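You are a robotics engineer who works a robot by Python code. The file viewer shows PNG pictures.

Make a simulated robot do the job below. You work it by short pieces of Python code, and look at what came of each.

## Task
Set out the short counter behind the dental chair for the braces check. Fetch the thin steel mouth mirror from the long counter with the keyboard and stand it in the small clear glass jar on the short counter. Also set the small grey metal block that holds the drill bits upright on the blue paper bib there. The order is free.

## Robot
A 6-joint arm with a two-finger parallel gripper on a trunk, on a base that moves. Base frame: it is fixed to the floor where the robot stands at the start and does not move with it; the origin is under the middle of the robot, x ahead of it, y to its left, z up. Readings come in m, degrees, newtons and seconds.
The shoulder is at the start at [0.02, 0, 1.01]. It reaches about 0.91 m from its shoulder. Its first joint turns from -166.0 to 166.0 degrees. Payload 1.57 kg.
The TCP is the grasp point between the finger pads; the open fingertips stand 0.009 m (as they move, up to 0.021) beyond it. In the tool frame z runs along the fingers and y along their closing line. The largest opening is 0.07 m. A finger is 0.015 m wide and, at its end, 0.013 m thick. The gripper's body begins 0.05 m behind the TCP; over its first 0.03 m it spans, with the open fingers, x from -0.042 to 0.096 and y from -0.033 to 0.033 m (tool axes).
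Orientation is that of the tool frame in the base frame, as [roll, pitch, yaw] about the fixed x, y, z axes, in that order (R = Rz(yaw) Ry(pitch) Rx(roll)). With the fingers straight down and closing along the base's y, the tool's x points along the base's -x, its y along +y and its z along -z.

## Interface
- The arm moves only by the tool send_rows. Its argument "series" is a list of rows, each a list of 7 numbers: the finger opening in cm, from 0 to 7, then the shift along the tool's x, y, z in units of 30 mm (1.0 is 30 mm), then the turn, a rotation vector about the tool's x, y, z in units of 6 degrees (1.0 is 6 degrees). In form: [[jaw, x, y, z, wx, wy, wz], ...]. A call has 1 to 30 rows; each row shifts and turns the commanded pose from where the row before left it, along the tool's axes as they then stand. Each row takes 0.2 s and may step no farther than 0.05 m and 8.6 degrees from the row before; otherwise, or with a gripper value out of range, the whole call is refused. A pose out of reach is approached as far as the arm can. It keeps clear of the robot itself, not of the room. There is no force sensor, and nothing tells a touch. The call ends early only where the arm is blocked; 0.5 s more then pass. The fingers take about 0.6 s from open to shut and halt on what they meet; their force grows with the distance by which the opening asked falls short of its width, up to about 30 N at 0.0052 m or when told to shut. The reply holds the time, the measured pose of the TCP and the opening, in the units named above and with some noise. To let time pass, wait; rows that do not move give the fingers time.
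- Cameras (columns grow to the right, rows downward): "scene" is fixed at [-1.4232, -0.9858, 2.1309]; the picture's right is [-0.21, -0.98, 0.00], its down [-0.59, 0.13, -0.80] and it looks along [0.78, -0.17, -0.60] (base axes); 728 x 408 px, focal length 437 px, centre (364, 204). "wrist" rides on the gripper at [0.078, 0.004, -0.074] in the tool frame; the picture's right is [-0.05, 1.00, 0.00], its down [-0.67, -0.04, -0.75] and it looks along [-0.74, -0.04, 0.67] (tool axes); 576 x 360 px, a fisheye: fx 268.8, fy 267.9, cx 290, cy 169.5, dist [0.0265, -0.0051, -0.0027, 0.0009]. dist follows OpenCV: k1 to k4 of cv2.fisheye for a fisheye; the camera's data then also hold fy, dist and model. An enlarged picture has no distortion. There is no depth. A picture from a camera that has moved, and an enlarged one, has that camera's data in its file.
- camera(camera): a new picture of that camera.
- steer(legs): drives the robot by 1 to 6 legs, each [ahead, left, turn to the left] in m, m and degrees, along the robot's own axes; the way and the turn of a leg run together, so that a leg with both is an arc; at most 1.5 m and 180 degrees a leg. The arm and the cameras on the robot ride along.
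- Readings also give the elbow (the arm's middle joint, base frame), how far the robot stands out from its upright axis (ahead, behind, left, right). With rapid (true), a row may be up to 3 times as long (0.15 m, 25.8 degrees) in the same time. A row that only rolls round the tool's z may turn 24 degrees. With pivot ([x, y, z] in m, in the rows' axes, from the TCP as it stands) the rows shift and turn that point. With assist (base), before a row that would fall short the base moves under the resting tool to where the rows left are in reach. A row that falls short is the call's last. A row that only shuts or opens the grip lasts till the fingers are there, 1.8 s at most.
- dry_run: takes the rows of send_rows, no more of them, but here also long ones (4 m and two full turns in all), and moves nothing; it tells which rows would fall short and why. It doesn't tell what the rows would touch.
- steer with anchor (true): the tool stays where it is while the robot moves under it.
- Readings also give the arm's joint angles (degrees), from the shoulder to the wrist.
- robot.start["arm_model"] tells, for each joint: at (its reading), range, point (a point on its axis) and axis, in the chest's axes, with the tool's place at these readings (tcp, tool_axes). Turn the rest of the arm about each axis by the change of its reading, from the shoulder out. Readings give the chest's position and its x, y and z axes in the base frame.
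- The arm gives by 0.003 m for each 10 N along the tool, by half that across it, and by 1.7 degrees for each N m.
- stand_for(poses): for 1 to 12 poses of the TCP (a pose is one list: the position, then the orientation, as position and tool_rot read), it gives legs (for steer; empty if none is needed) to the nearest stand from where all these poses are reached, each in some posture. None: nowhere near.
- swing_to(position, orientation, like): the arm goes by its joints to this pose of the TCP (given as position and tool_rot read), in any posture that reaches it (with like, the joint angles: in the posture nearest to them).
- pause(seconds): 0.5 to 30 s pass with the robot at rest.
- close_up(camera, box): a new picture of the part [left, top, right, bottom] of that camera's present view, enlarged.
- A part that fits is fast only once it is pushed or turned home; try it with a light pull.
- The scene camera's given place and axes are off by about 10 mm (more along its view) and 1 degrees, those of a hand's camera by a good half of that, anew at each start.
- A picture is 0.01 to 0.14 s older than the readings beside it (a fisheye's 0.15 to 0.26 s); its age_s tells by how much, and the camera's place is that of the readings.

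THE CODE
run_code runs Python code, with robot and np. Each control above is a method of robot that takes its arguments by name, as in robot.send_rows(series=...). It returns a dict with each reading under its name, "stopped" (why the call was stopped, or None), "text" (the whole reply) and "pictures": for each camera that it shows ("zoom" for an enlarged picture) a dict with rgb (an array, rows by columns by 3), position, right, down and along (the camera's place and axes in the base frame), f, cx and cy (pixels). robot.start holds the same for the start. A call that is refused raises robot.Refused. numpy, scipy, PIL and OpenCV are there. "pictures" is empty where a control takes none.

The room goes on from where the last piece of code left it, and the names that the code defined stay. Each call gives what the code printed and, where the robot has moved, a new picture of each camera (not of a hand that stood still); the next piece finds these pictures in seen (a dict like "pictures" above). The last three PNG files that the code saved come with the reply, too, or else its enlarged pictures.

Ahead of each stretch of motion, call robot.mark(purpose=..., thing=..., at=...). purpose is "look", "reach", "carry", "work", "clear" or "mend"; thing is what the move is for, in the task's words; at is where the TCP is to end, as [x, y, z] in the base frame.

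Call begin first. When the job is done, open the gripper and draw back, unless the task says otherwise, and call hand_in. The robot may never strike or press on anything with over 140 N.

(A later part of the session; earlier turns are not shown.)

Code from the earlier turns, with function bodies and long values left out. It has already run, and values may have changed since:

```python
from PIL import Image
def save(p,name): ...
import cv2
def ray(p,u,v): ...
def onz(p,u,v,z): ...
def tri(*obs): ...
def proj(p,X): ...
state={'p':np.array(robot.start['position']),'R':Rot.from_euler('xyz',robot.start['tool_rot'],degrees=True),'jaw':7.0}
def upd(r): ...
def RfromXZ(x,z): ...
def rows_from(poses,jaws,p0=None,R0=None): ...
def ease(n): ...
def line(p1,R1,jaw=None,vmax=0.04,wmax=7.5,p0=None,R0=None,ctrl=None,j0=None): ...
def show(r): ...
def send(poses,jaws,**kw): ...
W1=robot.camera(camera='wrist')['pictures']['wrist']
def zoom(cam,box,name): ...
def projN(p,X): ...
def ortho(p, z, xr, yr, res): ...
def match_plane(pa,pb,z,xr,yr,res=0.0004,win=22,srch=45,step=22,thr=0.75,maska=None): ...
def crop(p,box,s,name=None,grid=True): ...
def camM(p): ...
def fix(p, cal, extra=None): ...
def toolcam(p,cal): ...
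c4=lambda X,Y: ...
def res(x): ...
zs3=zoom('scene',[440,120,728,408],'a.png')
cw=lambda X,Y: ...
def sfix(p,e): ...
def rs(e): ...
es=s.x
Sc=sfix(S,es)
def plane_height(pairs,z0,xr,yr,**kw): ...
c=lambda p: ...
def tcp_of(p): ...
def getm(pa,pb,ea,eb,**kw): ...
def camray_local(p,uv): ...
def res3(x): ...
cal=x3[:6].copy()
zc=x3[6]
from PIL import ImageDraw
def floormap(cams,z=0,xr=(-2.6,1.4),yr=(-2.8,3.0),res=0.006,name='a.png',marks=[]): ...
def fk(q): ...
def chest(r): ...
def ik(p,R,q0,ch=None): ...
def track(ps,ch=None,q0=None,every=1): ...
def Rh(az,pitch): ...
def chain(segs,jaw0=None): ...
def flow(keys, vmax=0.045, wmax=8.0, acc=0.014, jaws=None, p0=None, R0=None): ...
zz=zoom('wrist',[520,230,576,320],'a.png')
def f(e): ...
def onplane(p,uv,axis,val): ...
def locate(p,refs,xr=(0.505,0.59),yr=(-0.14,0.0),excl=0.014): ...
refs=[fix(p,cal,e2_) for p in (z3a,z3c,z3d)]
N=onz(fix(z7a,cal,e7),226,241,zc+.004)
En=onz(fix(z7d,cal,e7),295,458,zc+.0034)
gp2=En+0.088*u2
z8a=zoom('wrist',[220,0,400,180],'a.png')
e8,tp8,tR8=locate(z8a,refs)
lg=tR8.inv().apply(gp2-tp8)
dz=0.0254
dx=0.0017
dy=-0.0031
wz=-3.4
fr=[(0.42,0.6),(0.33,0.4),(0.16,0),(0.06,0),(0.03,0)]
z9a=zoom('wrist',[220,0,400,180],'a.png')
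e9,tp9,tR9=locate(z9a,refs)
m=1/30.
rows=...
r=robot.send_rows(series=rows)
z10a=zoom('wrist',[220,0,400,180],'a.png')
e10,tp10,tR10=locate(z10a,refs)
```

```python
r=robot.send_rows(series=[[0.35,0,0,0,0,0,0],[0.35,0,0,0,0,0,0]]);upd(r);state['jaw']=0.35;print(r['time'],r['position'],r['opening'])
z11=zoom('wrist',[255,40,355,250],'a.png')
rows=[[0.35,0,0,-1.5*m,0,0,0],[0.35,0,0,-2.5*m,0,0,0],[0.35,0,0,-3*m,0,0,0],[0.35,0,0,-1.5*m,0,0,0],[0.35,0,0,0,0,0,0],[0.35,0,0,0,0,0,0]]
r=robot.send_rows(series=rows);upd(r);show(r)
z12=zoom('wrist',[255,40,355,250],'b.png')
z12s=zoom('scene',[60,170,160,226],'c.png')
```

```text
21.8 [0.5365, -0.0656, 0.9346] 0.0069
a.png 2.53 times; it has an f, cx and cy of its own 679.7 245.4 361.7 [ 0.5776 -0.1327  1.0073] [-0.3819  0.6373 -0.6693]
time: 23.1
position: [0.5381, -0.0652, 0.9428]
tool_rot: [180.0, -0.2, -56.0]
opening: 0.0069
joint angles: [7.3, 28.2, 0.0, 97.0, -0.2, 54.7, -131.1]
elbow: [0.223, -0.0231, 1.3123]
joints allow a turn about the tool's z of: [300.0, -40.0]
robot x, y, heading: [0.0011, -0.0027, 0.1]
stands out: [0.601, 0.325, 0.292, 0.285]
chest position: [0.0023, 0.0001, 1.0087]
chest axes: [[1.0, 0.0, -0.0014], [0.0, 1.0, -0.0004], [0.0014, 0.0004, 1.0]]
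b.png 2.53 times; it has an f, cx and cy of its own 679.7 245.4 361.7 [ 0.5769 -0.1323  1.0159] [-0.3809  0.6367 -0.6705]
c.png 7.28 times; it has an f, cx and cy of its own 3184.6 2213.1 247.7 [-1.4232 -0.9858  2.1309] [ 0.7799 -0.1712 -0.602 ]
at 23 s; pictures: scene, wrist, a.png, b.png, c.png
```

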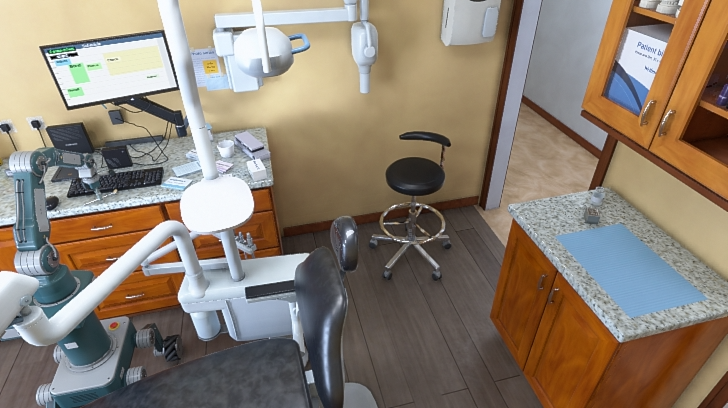

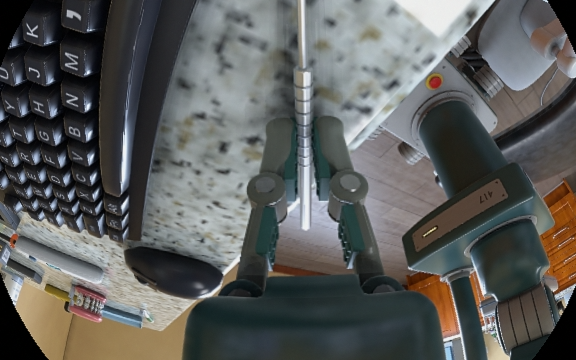

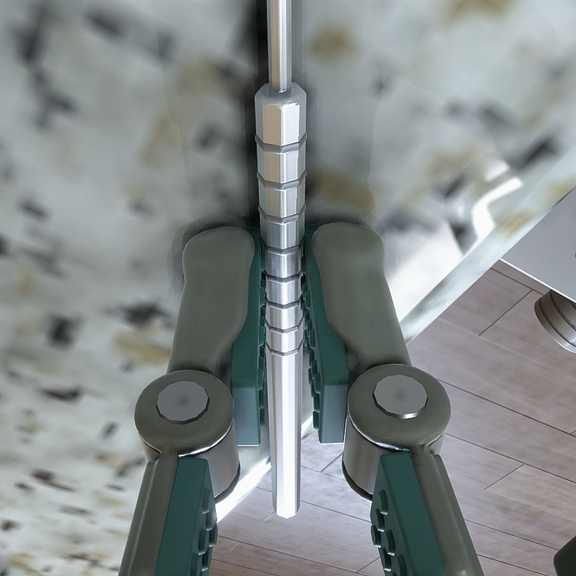

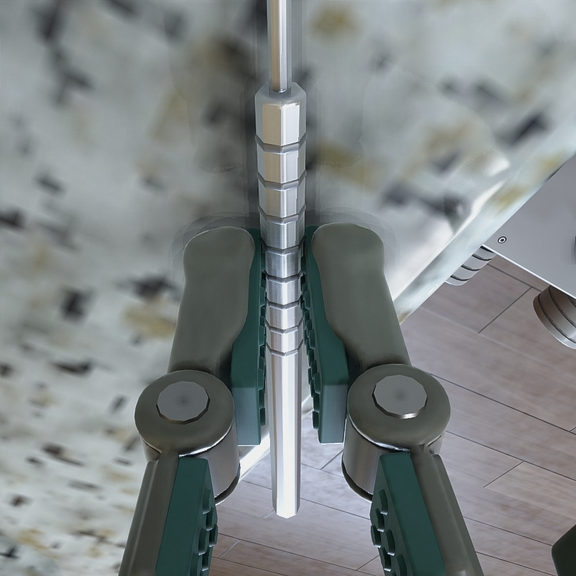

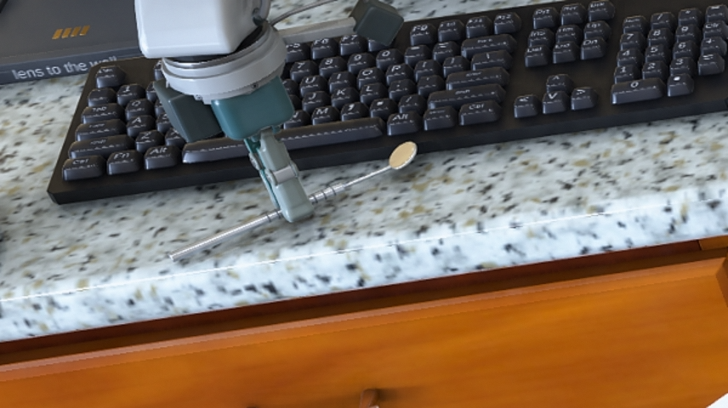

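```python
r=robot.pause(seconds=4);upd(r);print(r['opening'])
z13=zoom('wrist',[255,40,355,250],'a.png')
def shift(a,b,cx,cy,w=14,h=14):
    ga=cv2.cvtColor(a['rgb'],cv2.COLOR_RGB2GRAY).astype('f4');gb=cv2.cvtColor(b['rgb'],cv2.COLOR_RGB2GRAY).astype('f4');S_=10
    mm=cv2.matchTemplate(gb[cy-h-S_:cy+h+S_+1,cx-w-S_:cx+w+S_+1],ga[cy-h:cy+h+1,cx-w:cx+w+1],cv2.TM_CCOEFF_NORMED);_,mx,_,(x,y)=cv2.minMaxLoc(mm)
    if 0<x<2*S_ and 0<y<2*S_:
        x,y=x+0.5*(mm[y,x-1]-mm[y,x+1])/(mm[y,x-1]-2*mm[y,x]+mm[y,x+1]),y+0.5*(mm[y-1,x]-mm[y+1,x])/(mm[y-1,x]-2*mm[y,x]+mm[y+1,x])
    return round(float(x-S_),2),round(float(y-S_),2),round(mx,2)
for c_ in ((281,100),(281,150),(283,220),(285,350),(286,510)): print(c_,shift(z11,z12,*c_),shift(z12,z13,*c_))
```

```text
0.0069
a.png 2.53 times; it has an f, cx and cy of its own 679.7 245.4 361.7 [ 0.5769 -0.1323  1.0158] [-0.3808  0.6367 -0.6705]
(281, 100) (0.05, 0.01, 1.0) (0.06, 0.02, 1.0)
(281, 150) (0.02, 0.02, 1.0) (0.02, -0.0, 1.0)
(283, 220) (-0.01, 0.02, 1.0) (0.0, 0.0, 1.0)
(285, 350) (-0.04, 0.01, 0.99) (-0.01, -0.0, 1.0)
(286, 510) (-0.02, 0.0, 0.99) (-0.03, 0.0, 1.0)
at 27 s; pictures: scene, wrist, a.png
```

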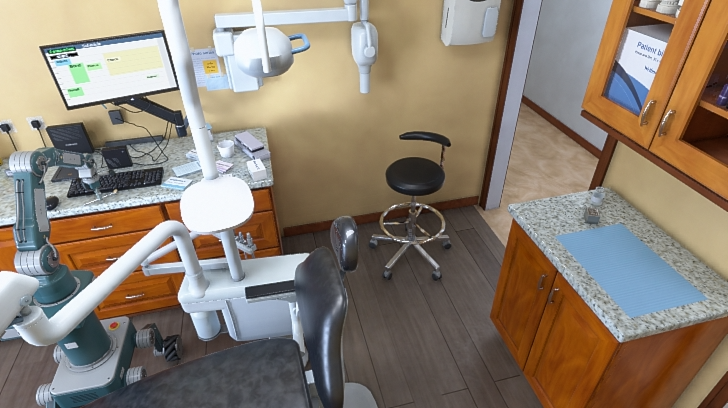

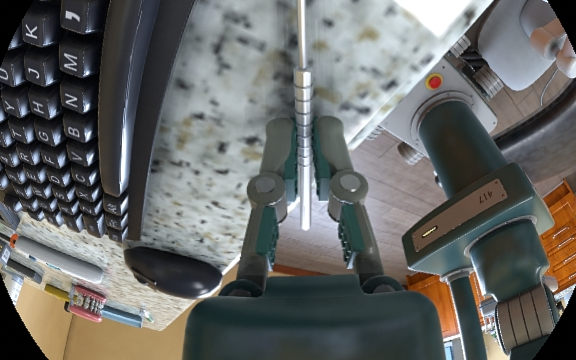

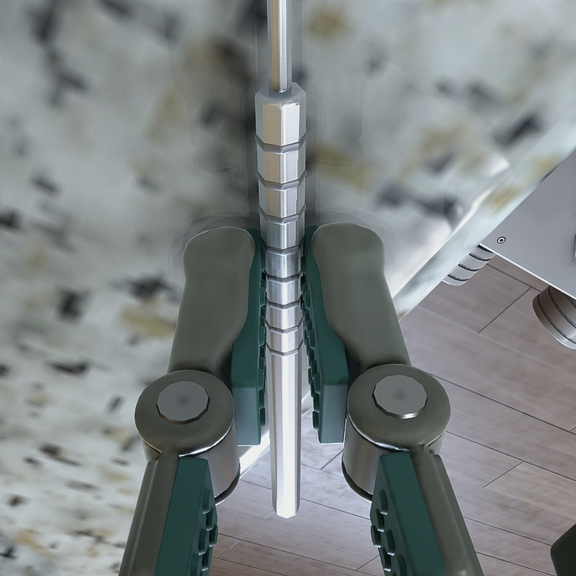

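```python
robot.mark(purpose='carry',thing='steel mouth mirror',at=[0.47,0.12,1.33])
p=state['p'];R=state['R']
keys=[(p+[0.003,0,0.035],R),([0.545,-0.04,1.06],Rh(-47,-58)),([0.54,0.01,1.15],Rh(-28,-25))]
ps,js=flow(keys,vmax=0.02,wmax=5.5,acc=0.004);ps.append(ps[-1]);js.append(0.35);print(len(ps));qs=track(ps,every=3)
print('lowest end',min((q+Q.apply([-0.08,0,0.019]))[2] for q,Q in ps))
r=send(ps,js);show(r)
z14=zoom('wrist',[255,40,355,250],'a.png')
for c_ in ((281,100),(281,150),(283,220),(285,350),(286,510)): print(c_,shift(z13,z14,*c_))
```

```text
22
0 [ 0.538 -0.065  0.945] [   7.   28.    0.   97.   -0.   55. -131.] elbow [ 0.22 -0.03  0.3 ] 0.0
3 [ 0.541 -0.065  0.975] [   7.   27.    0.   94.   -0.   59. -131.] elbow [ 0.21 -0.02  0.31] 0.0
6 [ 0.544 -0.057  1.02 ] [   3.   21.    0.   96.  -10.   56. -125.] elbow [ 0.18 -0.01  0.33] 0.0
9 [ 0.545 -0.045  1.048] [  -2.   15.    0.  102.  -27.   48. -113.] elbow [0.15 0.   0.34] 0.0
12 [ 0.545 -0.029  1.085] [  -8.   10.    0.  108.  -47.   44. -100.] elbow [0.12 0.01 0.35] 0.0
15 [ 0.543 -0.009  1.122] [-12.   5.   0. 113. -68.  40. -86.] elbow [0.09 0.01 0.36] 0.0
18 [0.54  0.007 1.146] [-14.   2.   0. 117. -83.  38. -76.] elbow [0.07 0.01 0.36] 0.0
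21 [0.54 0.01 1.15] [-14.   1.   0. 118. -86.  37. -74.] elbow [0.06 0.01 0.36] 0.0
lowest end 0.9256944719147666
time: 32.2
position: [0.5395, 0.0087, 1.1523]
tool_rot: [-179.6, -64.9, -28.5]
opening: 0.0069
joint angles: [-13.6, 0.8, 0.0, 117.7, -85.3, 37.0, -75.0]
elbow: [0.0608, 0.0095, 1.3717]
joints allow a turn about the tool's z of: [240.0, -90.0]
robot x, y, heading: [0.0011, -0.0027, 0.1]
stands out: [0.566, 0.325, 0.293, 0.285]
chest position: [0.0018, 0.0005, 1.0087]
chest axes: [[1.0, 0.0, -0.0009], [0.0, 1.0, -0.0009], [0.0009, 0.0009, 1.0]]
a.png 2.53 times; it has an f, cx and cy of its own 679.7 245.4 361.7 [0.5077 0.0201 1.2529] [ 0.2759 -0.0964 -0.9564]
(281, 100) (-10.0, 0.0, 0.65)
(281, 150) (-10.0, 2.0, 0.52)
(283, 220) (-10.0, -10.0, 0.53)
(285, 350) (-10.0, 0.0, 0.86)
(286, 510) (-10.0, -2.0, 0.37)
at 32 s; pictures: scene, wrist, a.png
```

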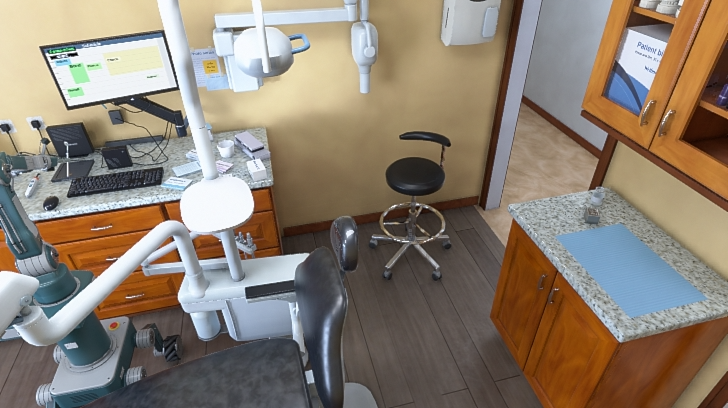

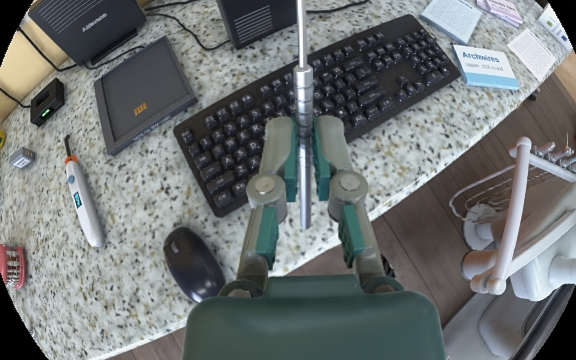

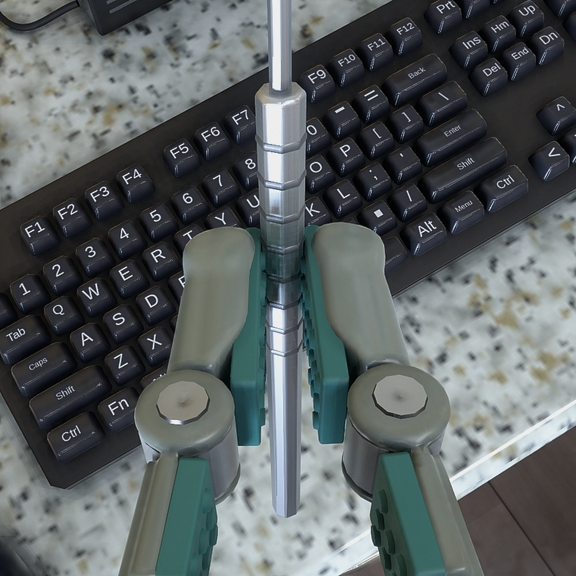

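```python
ps,js=flow([([0.46,0.12,1.32],Rh(0,12))],vmax=0.025,wmax=5.5,acc=0.007);ps.append(ps[-1]);js.append(0.35);print(len(ps))
r=send(ps,js);show(r)
z15=zoom('wrist',[255,40,355,250],'a.png')
Wb=robot.camera(camera='wrist')['pictures']['wrist']
z16=zoom('scene',[0,230,200,408],'b.png')
```

```text
14
time: 35.3
position: [0.4593, 0.1195, 1.3177]
tool_rot: [-0.4, -78.0, -179.7]
opening: 0.0069
joint angles: [-25.3, -17.1, 0.0, 127.2, -140.0, 40.7, -38.0]
elbow: [-0.0452, -0.0301, 1.3663]
joints allow a turn about the tool's z of: [210.0, -130.0]
robot x, y, heading: [0.0011, -0.0027, 0.1]
stands out: [0.481, 0.326, 0.293, 0.285]
chest position: [0.0004, 0.0017, 1.0084]
chest axes: [[1.0, 0.0, -0.0005], [0.0, 1.0, -0.0009], [0.0005, 0.0009, 1.0]]
a.png 2.53 times; it has an f, cx and cy of its own 679.7 245.4 361.7 [0.3728 0.1163 1.3792] [ 0.808   0.0407 -0.5877]
b.png 2.29 times; it has an f, cx and cy of its own 1002.7 834.3 -59.6 [-1.4232 -0.9858  2.1309] [ 0.7799 -0.1712 -0.602 ]
at 35 s; pictures: scene, wrist, a.png, b.png
```

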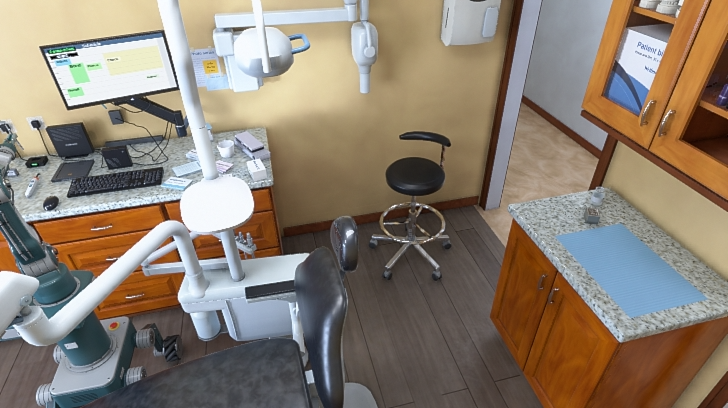

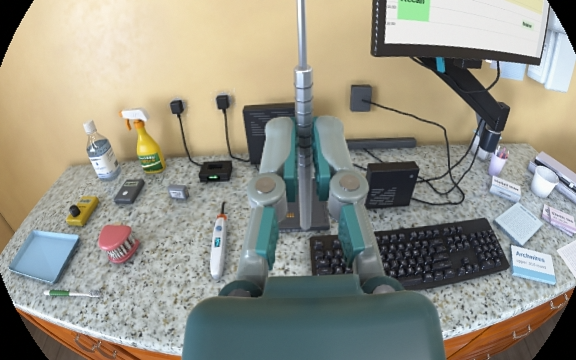

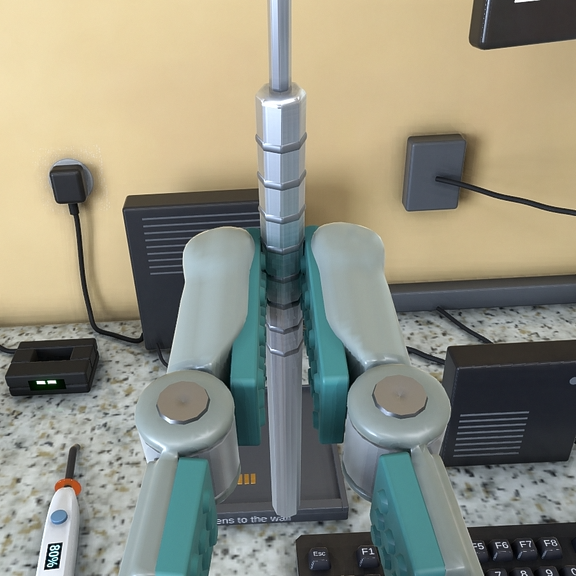

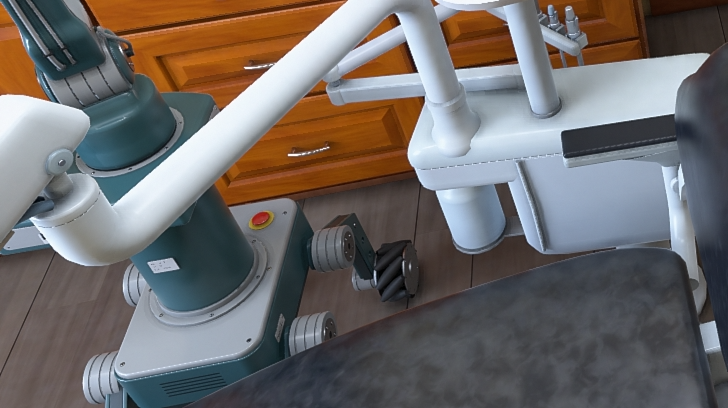

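```python
def view(p,az,el,f=400,w=800,h=600):
    a,b=np.radians([az,el]);al=np.array([np.cos(a)*np.cos(b),np.sin(a)*np.cos(b),np.sin(b)]);ri=np.array([np.sin(a),-np.cos(a),0]);dn=np.cross(al,ri)
    U,V_=np.meshgrid(np.arange(w)-w/2,np.arange(h)-h/2);D=al+U[...,None]/f*ri+V_[...,None]/f*dn
    uu,vv=projN(p,np.array(p['position'])+D)
    return dict(rgb=cv2.remap(p['rgb'],uu.astype('f4'),vv.astype('f4'),cv2.INTER_CUBIC),position=np.array(p['position']),right=ri,down=dn,along=al,f=f,cx=w/2,cy=h/2)
v1=view(fix(W1,cal),155,-15,f=700);
vz=view(fix(zz,cal),155,-10,f=900)
im=Image.fromarray(v1['rgb']);d=ImageDraw.Draw(im)
zq=sfix(z16,es)
for uv,col in (((88,120),'red'),((90,265),'lime'),((0,97),'cyan')):
    o,dd=ray(zq,*uv)
    for t in np.arange(1.2,2.3,0.1):
        X=o+dd*t;q=proj(v1,X);d.ellipse([q[0]-2,q[1]-2,q[0]+2,q[1]+2],fill=col);d.text((q[0]+3,q[1]),'%.1f'%t,fill=col)
    print(col,[np.round(o+dd*t,2) for t in (1.5,1.7,1.9)])
im.save('a.png');save(vz,'b.png')
```

```text
red [array([-0.41, -0.27,  1.28]), array([-0.28, -0.18,  1.17]), array([-0.15, -0.08,  1.05])]
lime [array([-0.53, -0.27,  1.17]), array([-0.42, -0.17,  1.04]), array([-0.3 , -0.08,  0.9 ])]
cyan [array([-0.42, -0.21,  1.34]), array([-0.28, -0.1 ,  1.23]), array([-0.15,  0.  ,  1.12])]
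at 35 s; pictures: a.png, b.png
```

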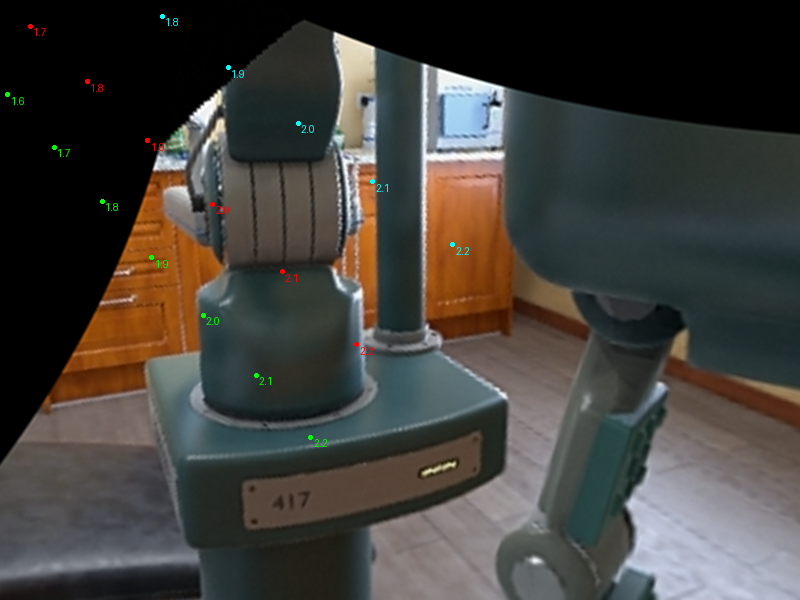

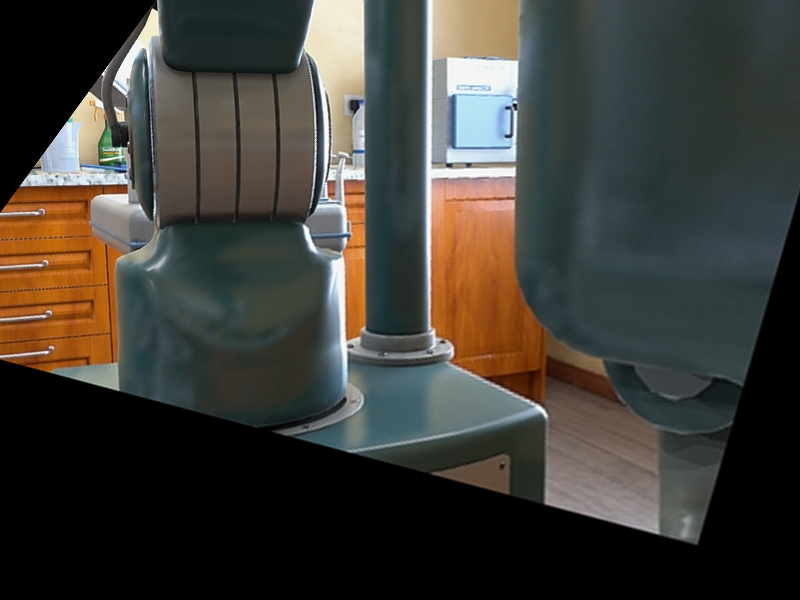

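```python
robot.mark(purpose='carry',thing='steel mouth mirror',at=[-1.04,0.80,1.32])
r=robot.steer(legs=[[0,0.6,0],[0.06,0.45,80],[0.36,0.28,110]]);upd(r);show(r)
Wc=robot.camera(camera='wrist')['pictures']['wrist']
floormap([fix(Wc,cal)],name='a.png')
```

```text
time: 46.6
position: [-1.0423, 0.8136, 1.3193]
tool_rot: [-0.5, -78.0, 10.1]
opening: 0.0069
joint angles: [-24.9, -17.4, 0.0, 127.4, -140.7, 40.1, -37.3]
elbow: [-0.5702, 1.0412, 1.3651]
robot x, y, heading: [-0.6104, 1.0075, -170.6]
stands out: [0.481, 0.355, 0.329, 0.326]
chest position: [-0.6079, 1.0042, 1.0088]
chest axes: [[-0.9868, -0.1621, -0.0005], [0.1621, -0.9868, -0.0004], [-0.0004, -0.0005, 1.0]]
cut short: leg 2, 3
at 47 s; pictures: scene, wrist, a.png
```

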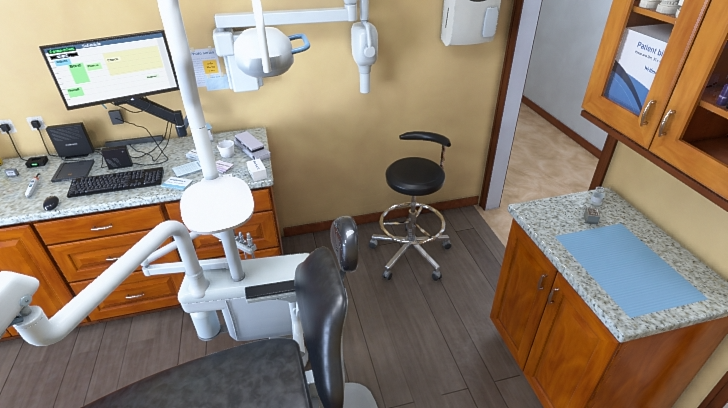

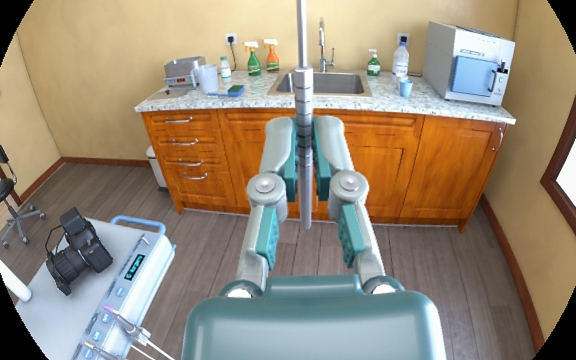

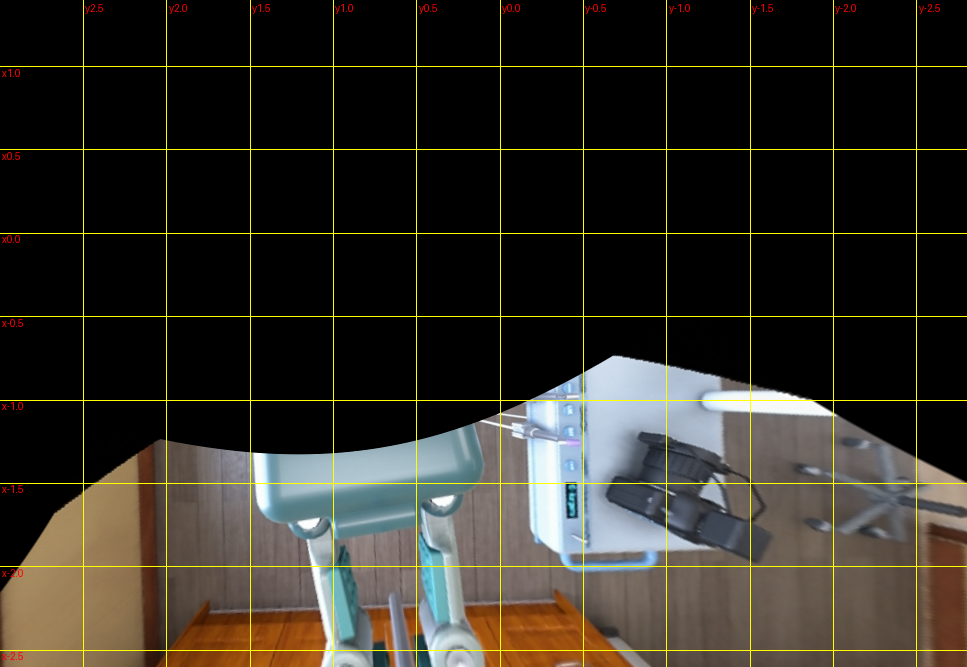

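```python
print({k:v for k,v in r.items() if k not in('pictures','text')})
zc1=zoom('wrist',[20,195,190,360],'a.png')
zc2=zoom('wrist',[130,30,290,130],'b.png')
zc3=zoom('wrist',[340,20,520,130],'c.png')
```

```text
{'stopped': None, 'time': 46.6, 'position': [-1.0423, 0.8136, 1.3193], 'tool_rot': [-0.5, -78.0, 10.1], 'opening': 0.0069, 'joint angles': [-24.9, -17.4, 0.0, 127.4, -140.7, 40.1, -37.3], 'elbow': [-0.5702, 1.0412, 1.3651], 'robot x, y, heading': [-0.6104, 1.0075, -170.6], 'stands out': [0.481, 0.355, 0.329, 0.326], 'chest position': [-0.6079, 1.0042, 1.0088], 'chest axes': [[-0.9868, -0.1621, -0.0005], [0.1621, -0.9868, -0.0004], [-0.0004, -0.0005, 1.0]], 'cut short': 'leg 2, 3'}
a.png 1.05 times; it has an f, cx and cy of its own 281.7 603.9 -28.2 [-0.9548  0.832   1.38  ] [-0.789  -0.1753 -0.5889]
b.png 2.88 times; it has an f, cx and cy of its own 773.3 575.8 597.1 [-0.9548  0.832   1.38  ] [-0.789  -0.1753 -0.5889]
c.png 1.91 times; it has an f, cx and cy of its own 514.0 -97.5 545.9 [-0.9548  0.832   1.38  ] [-0.789  -0.1753 -0.5889]
at 47 s; pictures: a.png, b.png, c.png
```

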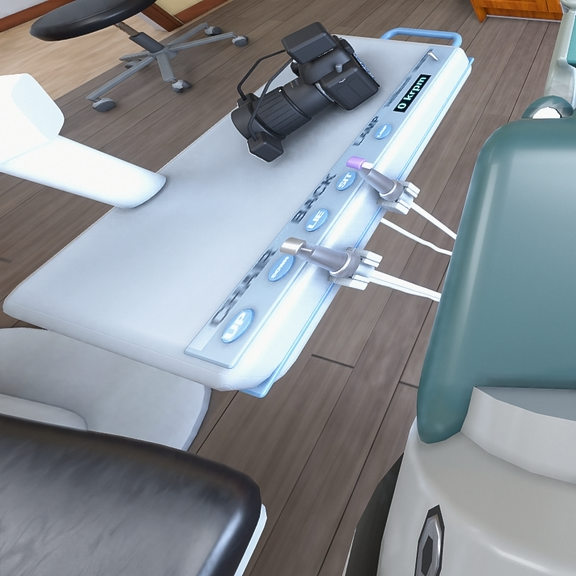

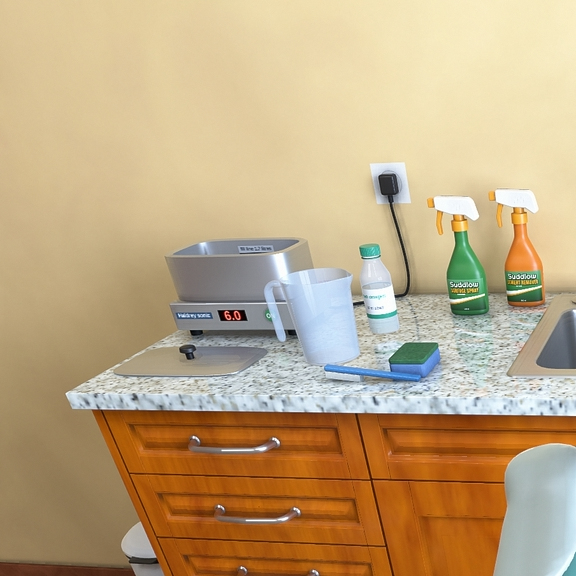

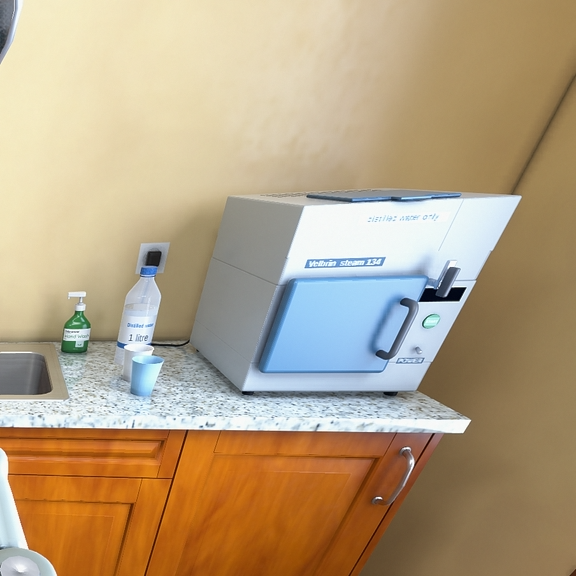

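```python
A=fix(zc1,cal)
print(tri((A,262,398),(vz,350,236)),tri((A,6,303),(vz,93,198)),tri((A,290,247),(vz,343,155)))
Wcc=fix(Wc,cal)
for z in (0.82,0.86,0.9): print(z,'handle',onz(A,458,36,z),onz(A,385,35,z),'corner',onz(A,472,60,z-0.03),'hose',onz(A,455,237,z-0.15))
print('sink top',onz(fix(zc2,cal),67,393,0.914),onz(fix(zc3,cal),470,420,0.914))
print('sink base',onz(Wcc,180,213,0),onz(Wcc,462,231,0))
print('stool',[onz(Wcc,*uv,0.02) for uv in ((44,217),(26,242),(6,246),(33,208))])
print('chair foot',onz(A,258,487,0.5),onz(A,0,412,0.5),'chair base',onz(A,210,400,0.03),onz(A,20,328,0.03))
print('bin',onz(Wcc,168,190,0),'corner',onz(Wcc,64,162,0),onz(Wcc,20,205,0))
v=view(Wcc,235,-25,f=500);save(v,'a.png')
```

```text
(array([-0.8616,  0.4365,  0.8416]), [0.0008, 0.0008]) (array([-0.8603,  0.0322,  0.8933]), [0.0305, 0.0305]) (array([-0.9629,  0.4634,  0.9797]), [0.0008, 0.0008])
0.82 handle [-1.3789  0.3247  0.82  ] [-1.3533  0.1194  0.82  ] corner [-1.3335  0.383   0.79  ] hose [-1.0348  0.4872  0.67  ]
0.86 handle [-1.3488  0.3605  0.86  ] [-1.325  0.17   0.86 ] corner [-1.308   0.4131  0.83  ] hose [-1.0305  0.5063  0.71  ]
0.9 handle [-1.3187  0.3964  0.9   ] [-1.2968  0.2206  0.9   ] corner [-1.2825  0.4432  0.87  ] hose [-1.0262  0.5254  0.75  ]
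sink top [-2.0766 -0.3147  0.914 ] [-2.1436  1.7554  0.914 ]
sink base [-2.1477 -0.331   0.    ] [-2.2175  1.7715  0.    ]
stool [array([-1.7288, -1.827 ,  0.02  ]), array([-1.3981, -1.7711,  0.02  ]), array([-1.2434, -2.0577,  0.02  ]), array([-1.7805, -2.1752,  0.02  ])]
chair foot [-0.7373  0.2744  0.5   ] [-0.6985 -0.2697  0.5   ] chair base [-0.684  -0.2907  0.03  ] [-0.664  -1.0765  0.03  ]
bin [-2.3871 -0.5922  0.    ] corner [-2.6296 -2.5859  0.    ] [-1.7629 -2.5612 -0.    ]
at 47 s; pictures: a.png
```

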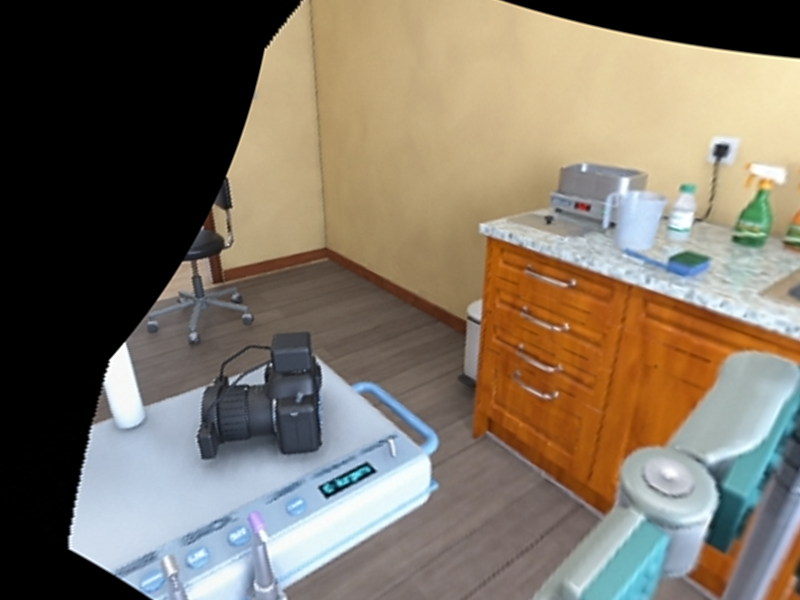

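```python
def leg_to(a,b):
    th=np.radians(b[2]-a[2]);h=np.radians(a[2]);d=np.array(b[:2])-np.array(a[:2])
    ang_=h+th/2;k=1 if abs(th)<1e-6 else (th/2)/np.sin(th/2)
    return [float(k*(np.cos(ang_)*d[0]+np.sin(ang_)*d[1])),float(k*(-np.sin(ang_)*d[0]+np.cos(ang_)*d[1])),float(np.degrees(th))]
def sim(a,legs,n=20):
    x,y,h=a;out=[]
    for l in legs:
        for i in range(n):
            hm=np.radians(h+l[2]/n/2);x+=(l[0]*np.cos(hm)-l[1]*np.sin(hm))/n;y+=(l[0]*np.sin(hm)+l[1]*np.cos(hm))/n;h+=l[2]/n;out.append((x,y,h))
    return out
def clear(path,obst,box=(0.34,0.33,0.295,0.29)):
    for n,P in obst.items():
        P=np.array(P,float);Q=np.concatenate([np.linspace(P[i],P[i+1],30) for i in range(len(P)-1)]) if len(P)>1 else P
        best=(9,None)
        for x,y,h in path:
            c_,s_=np.cos(np.radians(h)),np.sin(np.radians(h));d=Q-[x,y];a=d[:,0]*c_+d[:,1]*s_;l=-d[:,0]*s_+d[:,1]*c_
            dist=np.hypot(np.maximum(0,np.maximum(a-box[0],-a-box[1])),np.maximum(0,np.maximum(l-box[2],-l-box[3]))).min()
            if dist<best[0]:best=(round(float(dist),3),np.round((x,y,h),2))
        print(n,best)
obst=dict(head=[(-0.86,0.03),(-0.86,0.45),(-0.95,0.56),(-1.1,0.55),(-1.3,0.44),(-1.34,0.39),(-1.32,0.15),(-1.28,0.03),(-0.86,0.03)],sink=[(-2.6,-0.33),(-2.075,-0.315),(-2.145,1.76)],stool2=[(-1.75,-1.8),(-1.4,-1.74),(-1.21,-2.05)],chair=[(-0.75,0.28),(-0.75,-1.2)])
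cur=state['last']['robot x, y, heading'];a=(cur[0],cur[1],cur[2]%360)
way=[a,(-1.13,1.02,190),(-1.71,0.40,271.8),(-1.69,-0.25,271.8),(-1.55,-0.72,305)]
legs=[leg_to(way[i],way[i+1]) for i in range(len(way)-1)];print(np.round(legs,3));clear(sim(a,legs),obst)
```

```text
[[ 0.51  -0.1    0.6  ]
 [ 0.923 -0.064 81.8  ]
 [ 0.65  -0.     0.   ]
 [ 0.497 -0.016 33.2  ]]
head (0.074, array([ -1.71,   0.45, 267.71]))
sink (0.043, array([ -1.65,  -0.52, 290.06]))
stool2 (0.599, array([ -1.55,  -0.72, 305.  ]))
chair (0.364, array([ -1.55,  -0.72, 305.  ]))
at 47 s; pictures: none, as the robot has not moved
```

```python
h=state['last']['robot x, y, heading'][2]
tgt=state['p']+[0,0,-0.06]
robot.mark(purpose='look',thing='way to the short counter',at=[float(a_) for a_ in tgt])
ps,js=flow([(tgt,Rh(h,-10))],vmax=0.025,wmax=6.5,acc=0.009);ps.append(ps[-1]);js.append(0.35);qs=track(ps,every=3)
r=send(ps,js);show(r)
Wd=robot.camera(camera='wrist')['pictures']['wrist']
floormap([fix(Wd,cal)],name='a.png')
```

```text
0 [-1.042  0.814  1.316] [ -25.  -17.    0.  127. -140.   39.  -38.] elbow [-0.05 -0.03  0.36] 0.0
3 [-1.042  0.814  1.281] [ -25.  -18.    0.  127. -121.   30.  -54.] elbow [-0.05 -0.03  0.36] 0.0
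6 [-1.042  0.814  1.259] [ -25.  -18.    0.  126. -105.   25.  -69.] elbow [-0.05 -0.03  0.36] 0.0
7 [-1.042  0.814  1.259] [ -25.  -18.    0.  126. -105.   25.  -69.] elbow [-0.05 -0.03  0.36] 0.0
time: 48.4
position: [-1.0412, 0.8126, 1.2579]
tool_rot: [-179.6, -80.1, -171.2]
opening: 0.0069
joint angles: [-25.2, -18.0, 0.0, 125.8, -104.4, 25.6, -69.4]
elbow: [-0.5633, 1.0428, 1.365]
joints allow a turn about the tool's z of: [240.0, -100.0]
robot x, y, heading: [-0.6103, 1.0072, -170.6]
stands out: [0.481, 0.355, 0.329, 0.327]
chest position: [-0.6081, 1.0023, 1.0088]
chest axes: [[-0.9869, -0.1616, -0.0005], [0.1616, -0.9869, -0.0009], [-0.0003, -0.001, 1.0]]
at 48 s; pictures: scene, wrist, a.png
```

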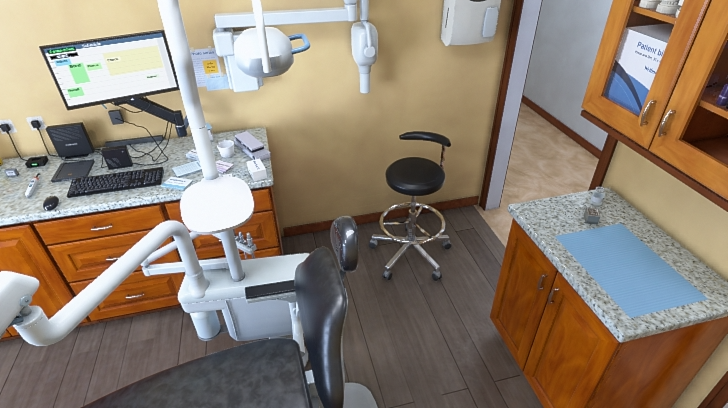

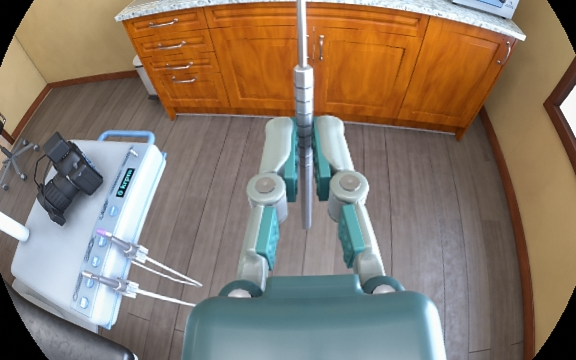

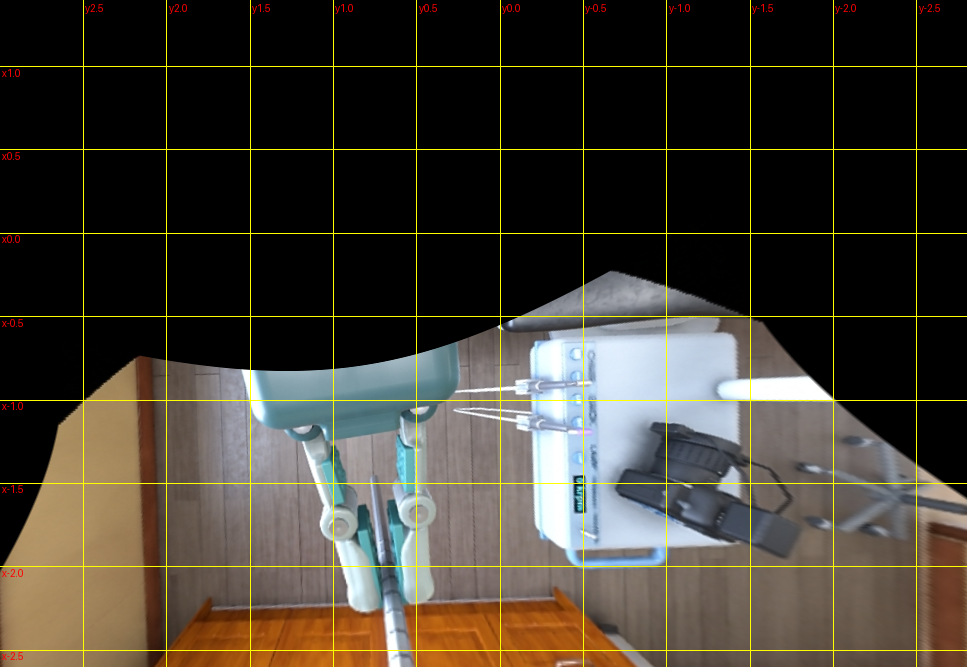

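```python
cur=state['last']['robot x, y, heading'];a=(cur[0],cur[1],cur[2]%360)
way=[a,(-1.12,1.02,190),(-1.71,0.40,271.8)]
legs=[leg_to(way[i],way[i+1]) for i in range(len(way)-1)];print(np.round(legs,3));clear(sim(a,legs),obst)
robot.mark(purpose='carry',thing='steel mouth mirror',at=[-1.58,-0.06,1.26])
r=robot.steer(legs=legs);upd(r);show(r)
We=robot.camera(camera='wrist')['pictures']['wrist']
floormap([fix(We,cal)],name='a.png')
```

```text
[[ 0.5   -0.098  0.6  ]
 [ 0.93  -0.073 81.8  ]]
head (0.073, array([ -1.7 ,   0.49, 263.62]))
sink (0.056, array([ -1.68,   0.58, 255.44]))
stool2 (1.809, array([ -1.71,   0.4 , 271.8 ]))
chair (0.404, array([ -0.64,   1.01, 189.43]))
time: 56.0
position: [-1.5755, -0.0609, 1.2587]
tool_rot: [-179.4, -80.0, -88.8]
opening: 0.0069
joint angles: [-25.3, -18.0, 0.0, 125.7, -104.1, 25.7, -69.6]
elbow: [-1.7437, 0.4414, 1.3662]
robot x, y, heading: [-1.7118, 0.3955, -88.2]
stands out: [0.481, 0.357, 0.325, 0.31]
chest position: [-1.7091, 0.3952, 1.0085]
chest axes: [[0.0319, -0.9995, -0.0005], [0.9995, 0.0319, -0.0009], [0.0009, -0.0005, 1.0]]
cut short: leg 2
at 56 s; pictures: scene, wrist, a.png
```

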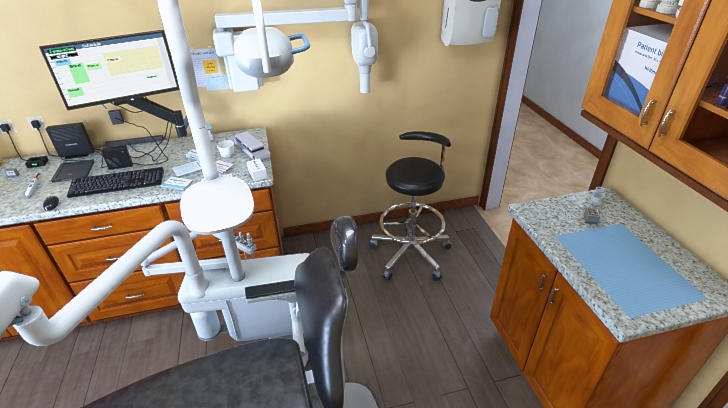

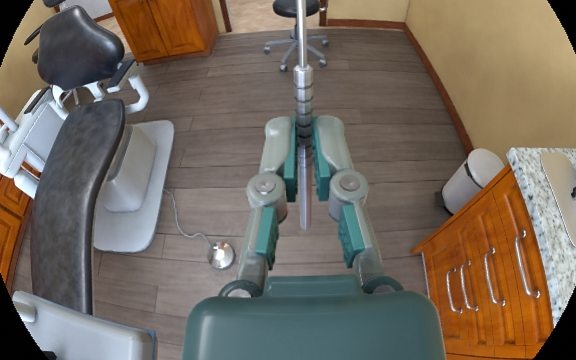

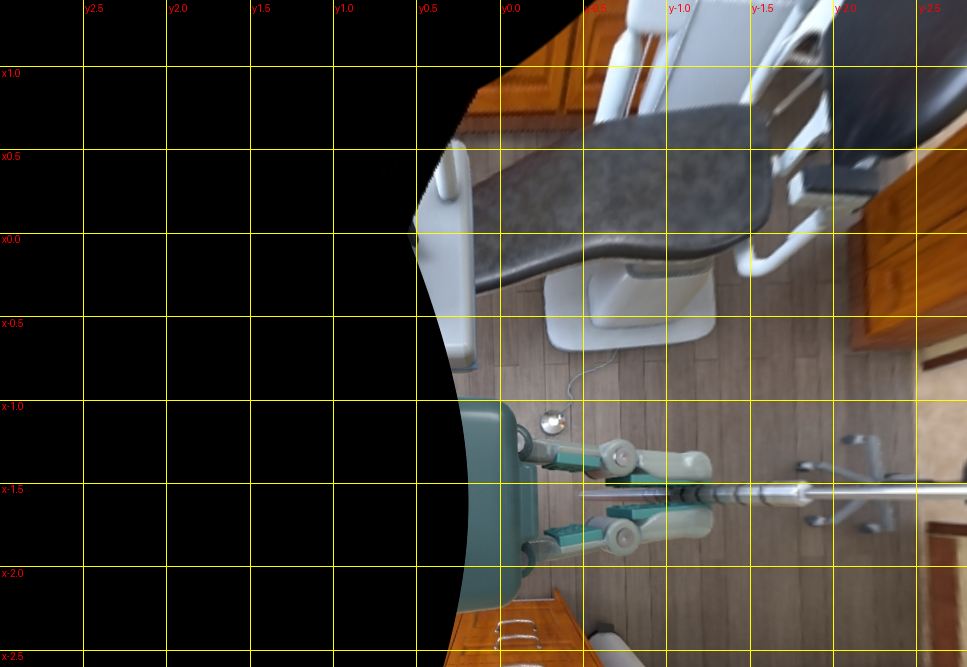

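```python
ze1=zoom('wrist',[250,0,350,85],'a.png')
ze2=zoom('wrist',[95,0,240,150],'b.png')
ze3=zoom('wrist',[20,0,160,140],'c.png')
```

```text
a.png 4.96 times; it has an f, cx and cy of its own 1332.6 228.7 996.3 [-1.582  -0.0016  1.3479] [ 0.0584 -0.5248 -0.8492]
b.png 2.51 times; it has an f, cx and cy of its own 673.4 702.7 619.1 [-1.582  -0.0016  1.3479] [ 0.0584 -0.5248 -0.8492]
c.png 1.06 times; it has an f, cx and cy of its own 284.4 609.7 609.7 [-1.582  -0.0016  1.3479] [ 0.0584 -0.5248 -0.8492]
at 56 s; pictures: a.png, b.png, c.png
```

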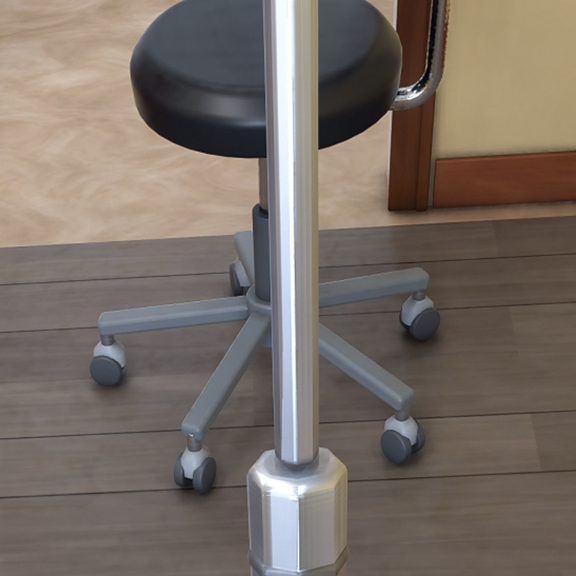

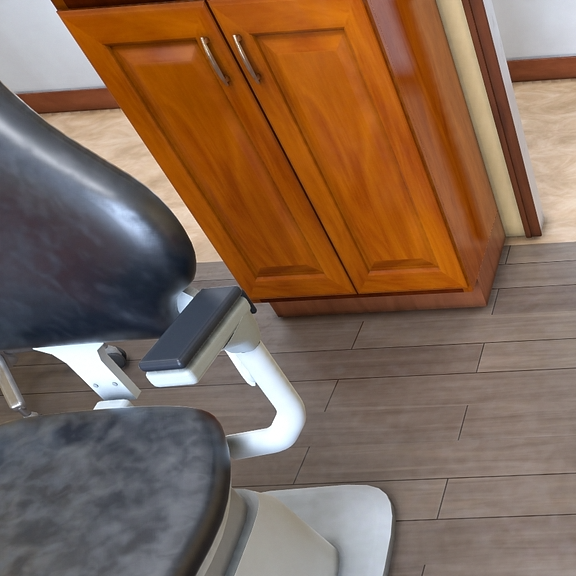

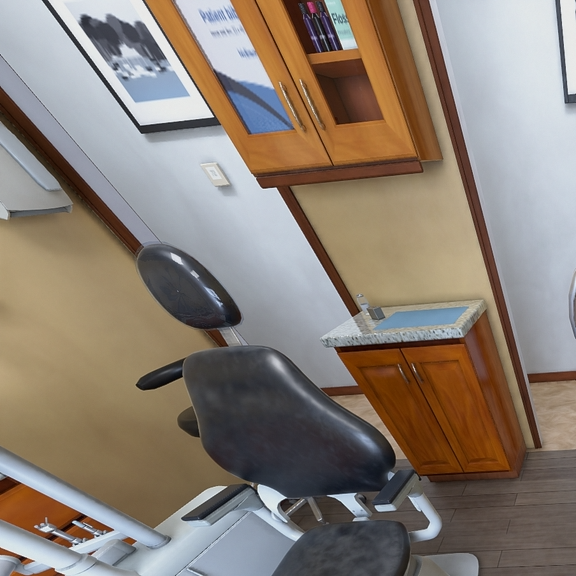

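```python
A1,A2,A3=fix(ze1,cal),fix(ze2,cal),fix(ze3,cal);Wec=fix(We,cal);Z3=sfix(zs3,es)
print('stool wheels',[onz(A1,*uv,0.0)[:2] for uv in ((107,388),(195,494),(402,463),(422,341))])
print('chair base',[onz(A2,*uv,0.03)[:2] for uv in ((260,492),(340,484),(375,488),(392,510),(387,570))],[onz(Sc,*uv,0.03)[:2] for uv in ((346,383),(362,384),(373,393),(378,406))])
print('toe',onz(A2,487,306,0),onz(A2,280,317,0))
print('door bl',tri((A2,252,302),(Z3,391,280)),'door mid',tri((A2,357,294),(Z3,438,356)))
print('handle',tri((A2,204,38),(Z3,470,220)),tri((A2,236,35),(Z3,486,240)))
print('top FL',tri((A3,321,340),(Z3,417,124)),'top FR',tri((A3,461,331),(Z3,576,310)))
print('bib',tri((A3,374,330),(Z3,484,165)),tri((A3,456,323),(Z3,591,281)),tri((A3,469,307),(Z3,699,254)))
print('wallcab FL bottom',tri((A3,262,188),(Sc,582,116)))
print('headrest',tri((A3,188,285),(Sc,345,243)),'back top',tri((A3,228,347),(Sc,324,249)))
print('block',tri((A3,376,313),(Sc,591,215)),'jar',tri((A3,362,302),(Sc,597,197)))
for z in (0.5,0.6,0.7): print(z,onz(A2,304,420,z-0.15),onz(A2,242,290,z+0.05))
print('pedal',onz(Wec,221,255,0.02))
```

```text
stool wheels [array([-1.2449, -2.0362]), array([-1.4039, -1.7578]), array([-1.7263, -1.8189]), array([-1.7729, -2.139 ])]
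chair base [array([-0.2609, -1.2348]), array([-0.4792, -1.2594]), array([-0.5827, -1.2425]), array([-0.6522, -1.1633]), array([-0.6939, -0.9677])] [array([-0.1367, -1.1179]), array([-0.1603, -1.1987]), array([-0.2211, -1.2438]), array([-0.2936, -1.253 ])]
toe [-0.7119 -2.0956  0.    ] [ 0.0119 -2.0713  0.    ]
door bl (array([ 0.0282, -1.9977,  0.1049]), [0.0104, 0.0104]) door mid (array([-0.3254, -2.0139,  0.1095]), [0.0087, 0.0087])
handle (array([-0.2906, -1.992 ,  0.7775]), [0.01, 0.01]) (array([-0.3718, -1.9942,  0.7785]), [0.0086, 0.0086])
top FL (array([ 0.0342, -1.9577,  0.9051]), [0.0092, 0.0092]) top FR (array([-0.7085, -1.9953,  0.8952]), [0.0128, 0.0128])
bib (array([-0.2092, -2.0553,  0.9096]), [0.0147, 0.0147]) (array([-0.6579, -2.0737,  0.9106]), [0.0184, 0.0184]) (array([-0.6335, -2.4029,  0.9033]), [0.0137, 0.0137])
wallcab FL bottom (array([ 0.0225, -2.1914,  1.345 ]), [0.0097, 0.0097])
headrest (array([-0.382 , -1.1285,  1.2181]), [0.0084, 0.0084]) back top (array([-0.339 , -1.0847,  1.1211]), [0.0476, 0.0476])
block (array([-0.1388, -2.2621,  0.9338]), [0.0153, 0.0153]) jar (array([-0.0531, -2.3346,  0.9655]), [0.0082, 0.0082])
0.5 [-0.6004 -1.1491  0.35  ] [-0.5168 -1.3255  0.55  ]
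0.6 [-0.6985 -1.034   0.45  ] [-0.6501 -1.1593  0.65  ]
0.7 [-0.7966 -0.919   0.55  ] [-0.7835 -0.9931  0.75  ]
pedal [-1.1423 -0.3095  0.02  ]
at 56 s; pictures: none, as the robot has not moved
```

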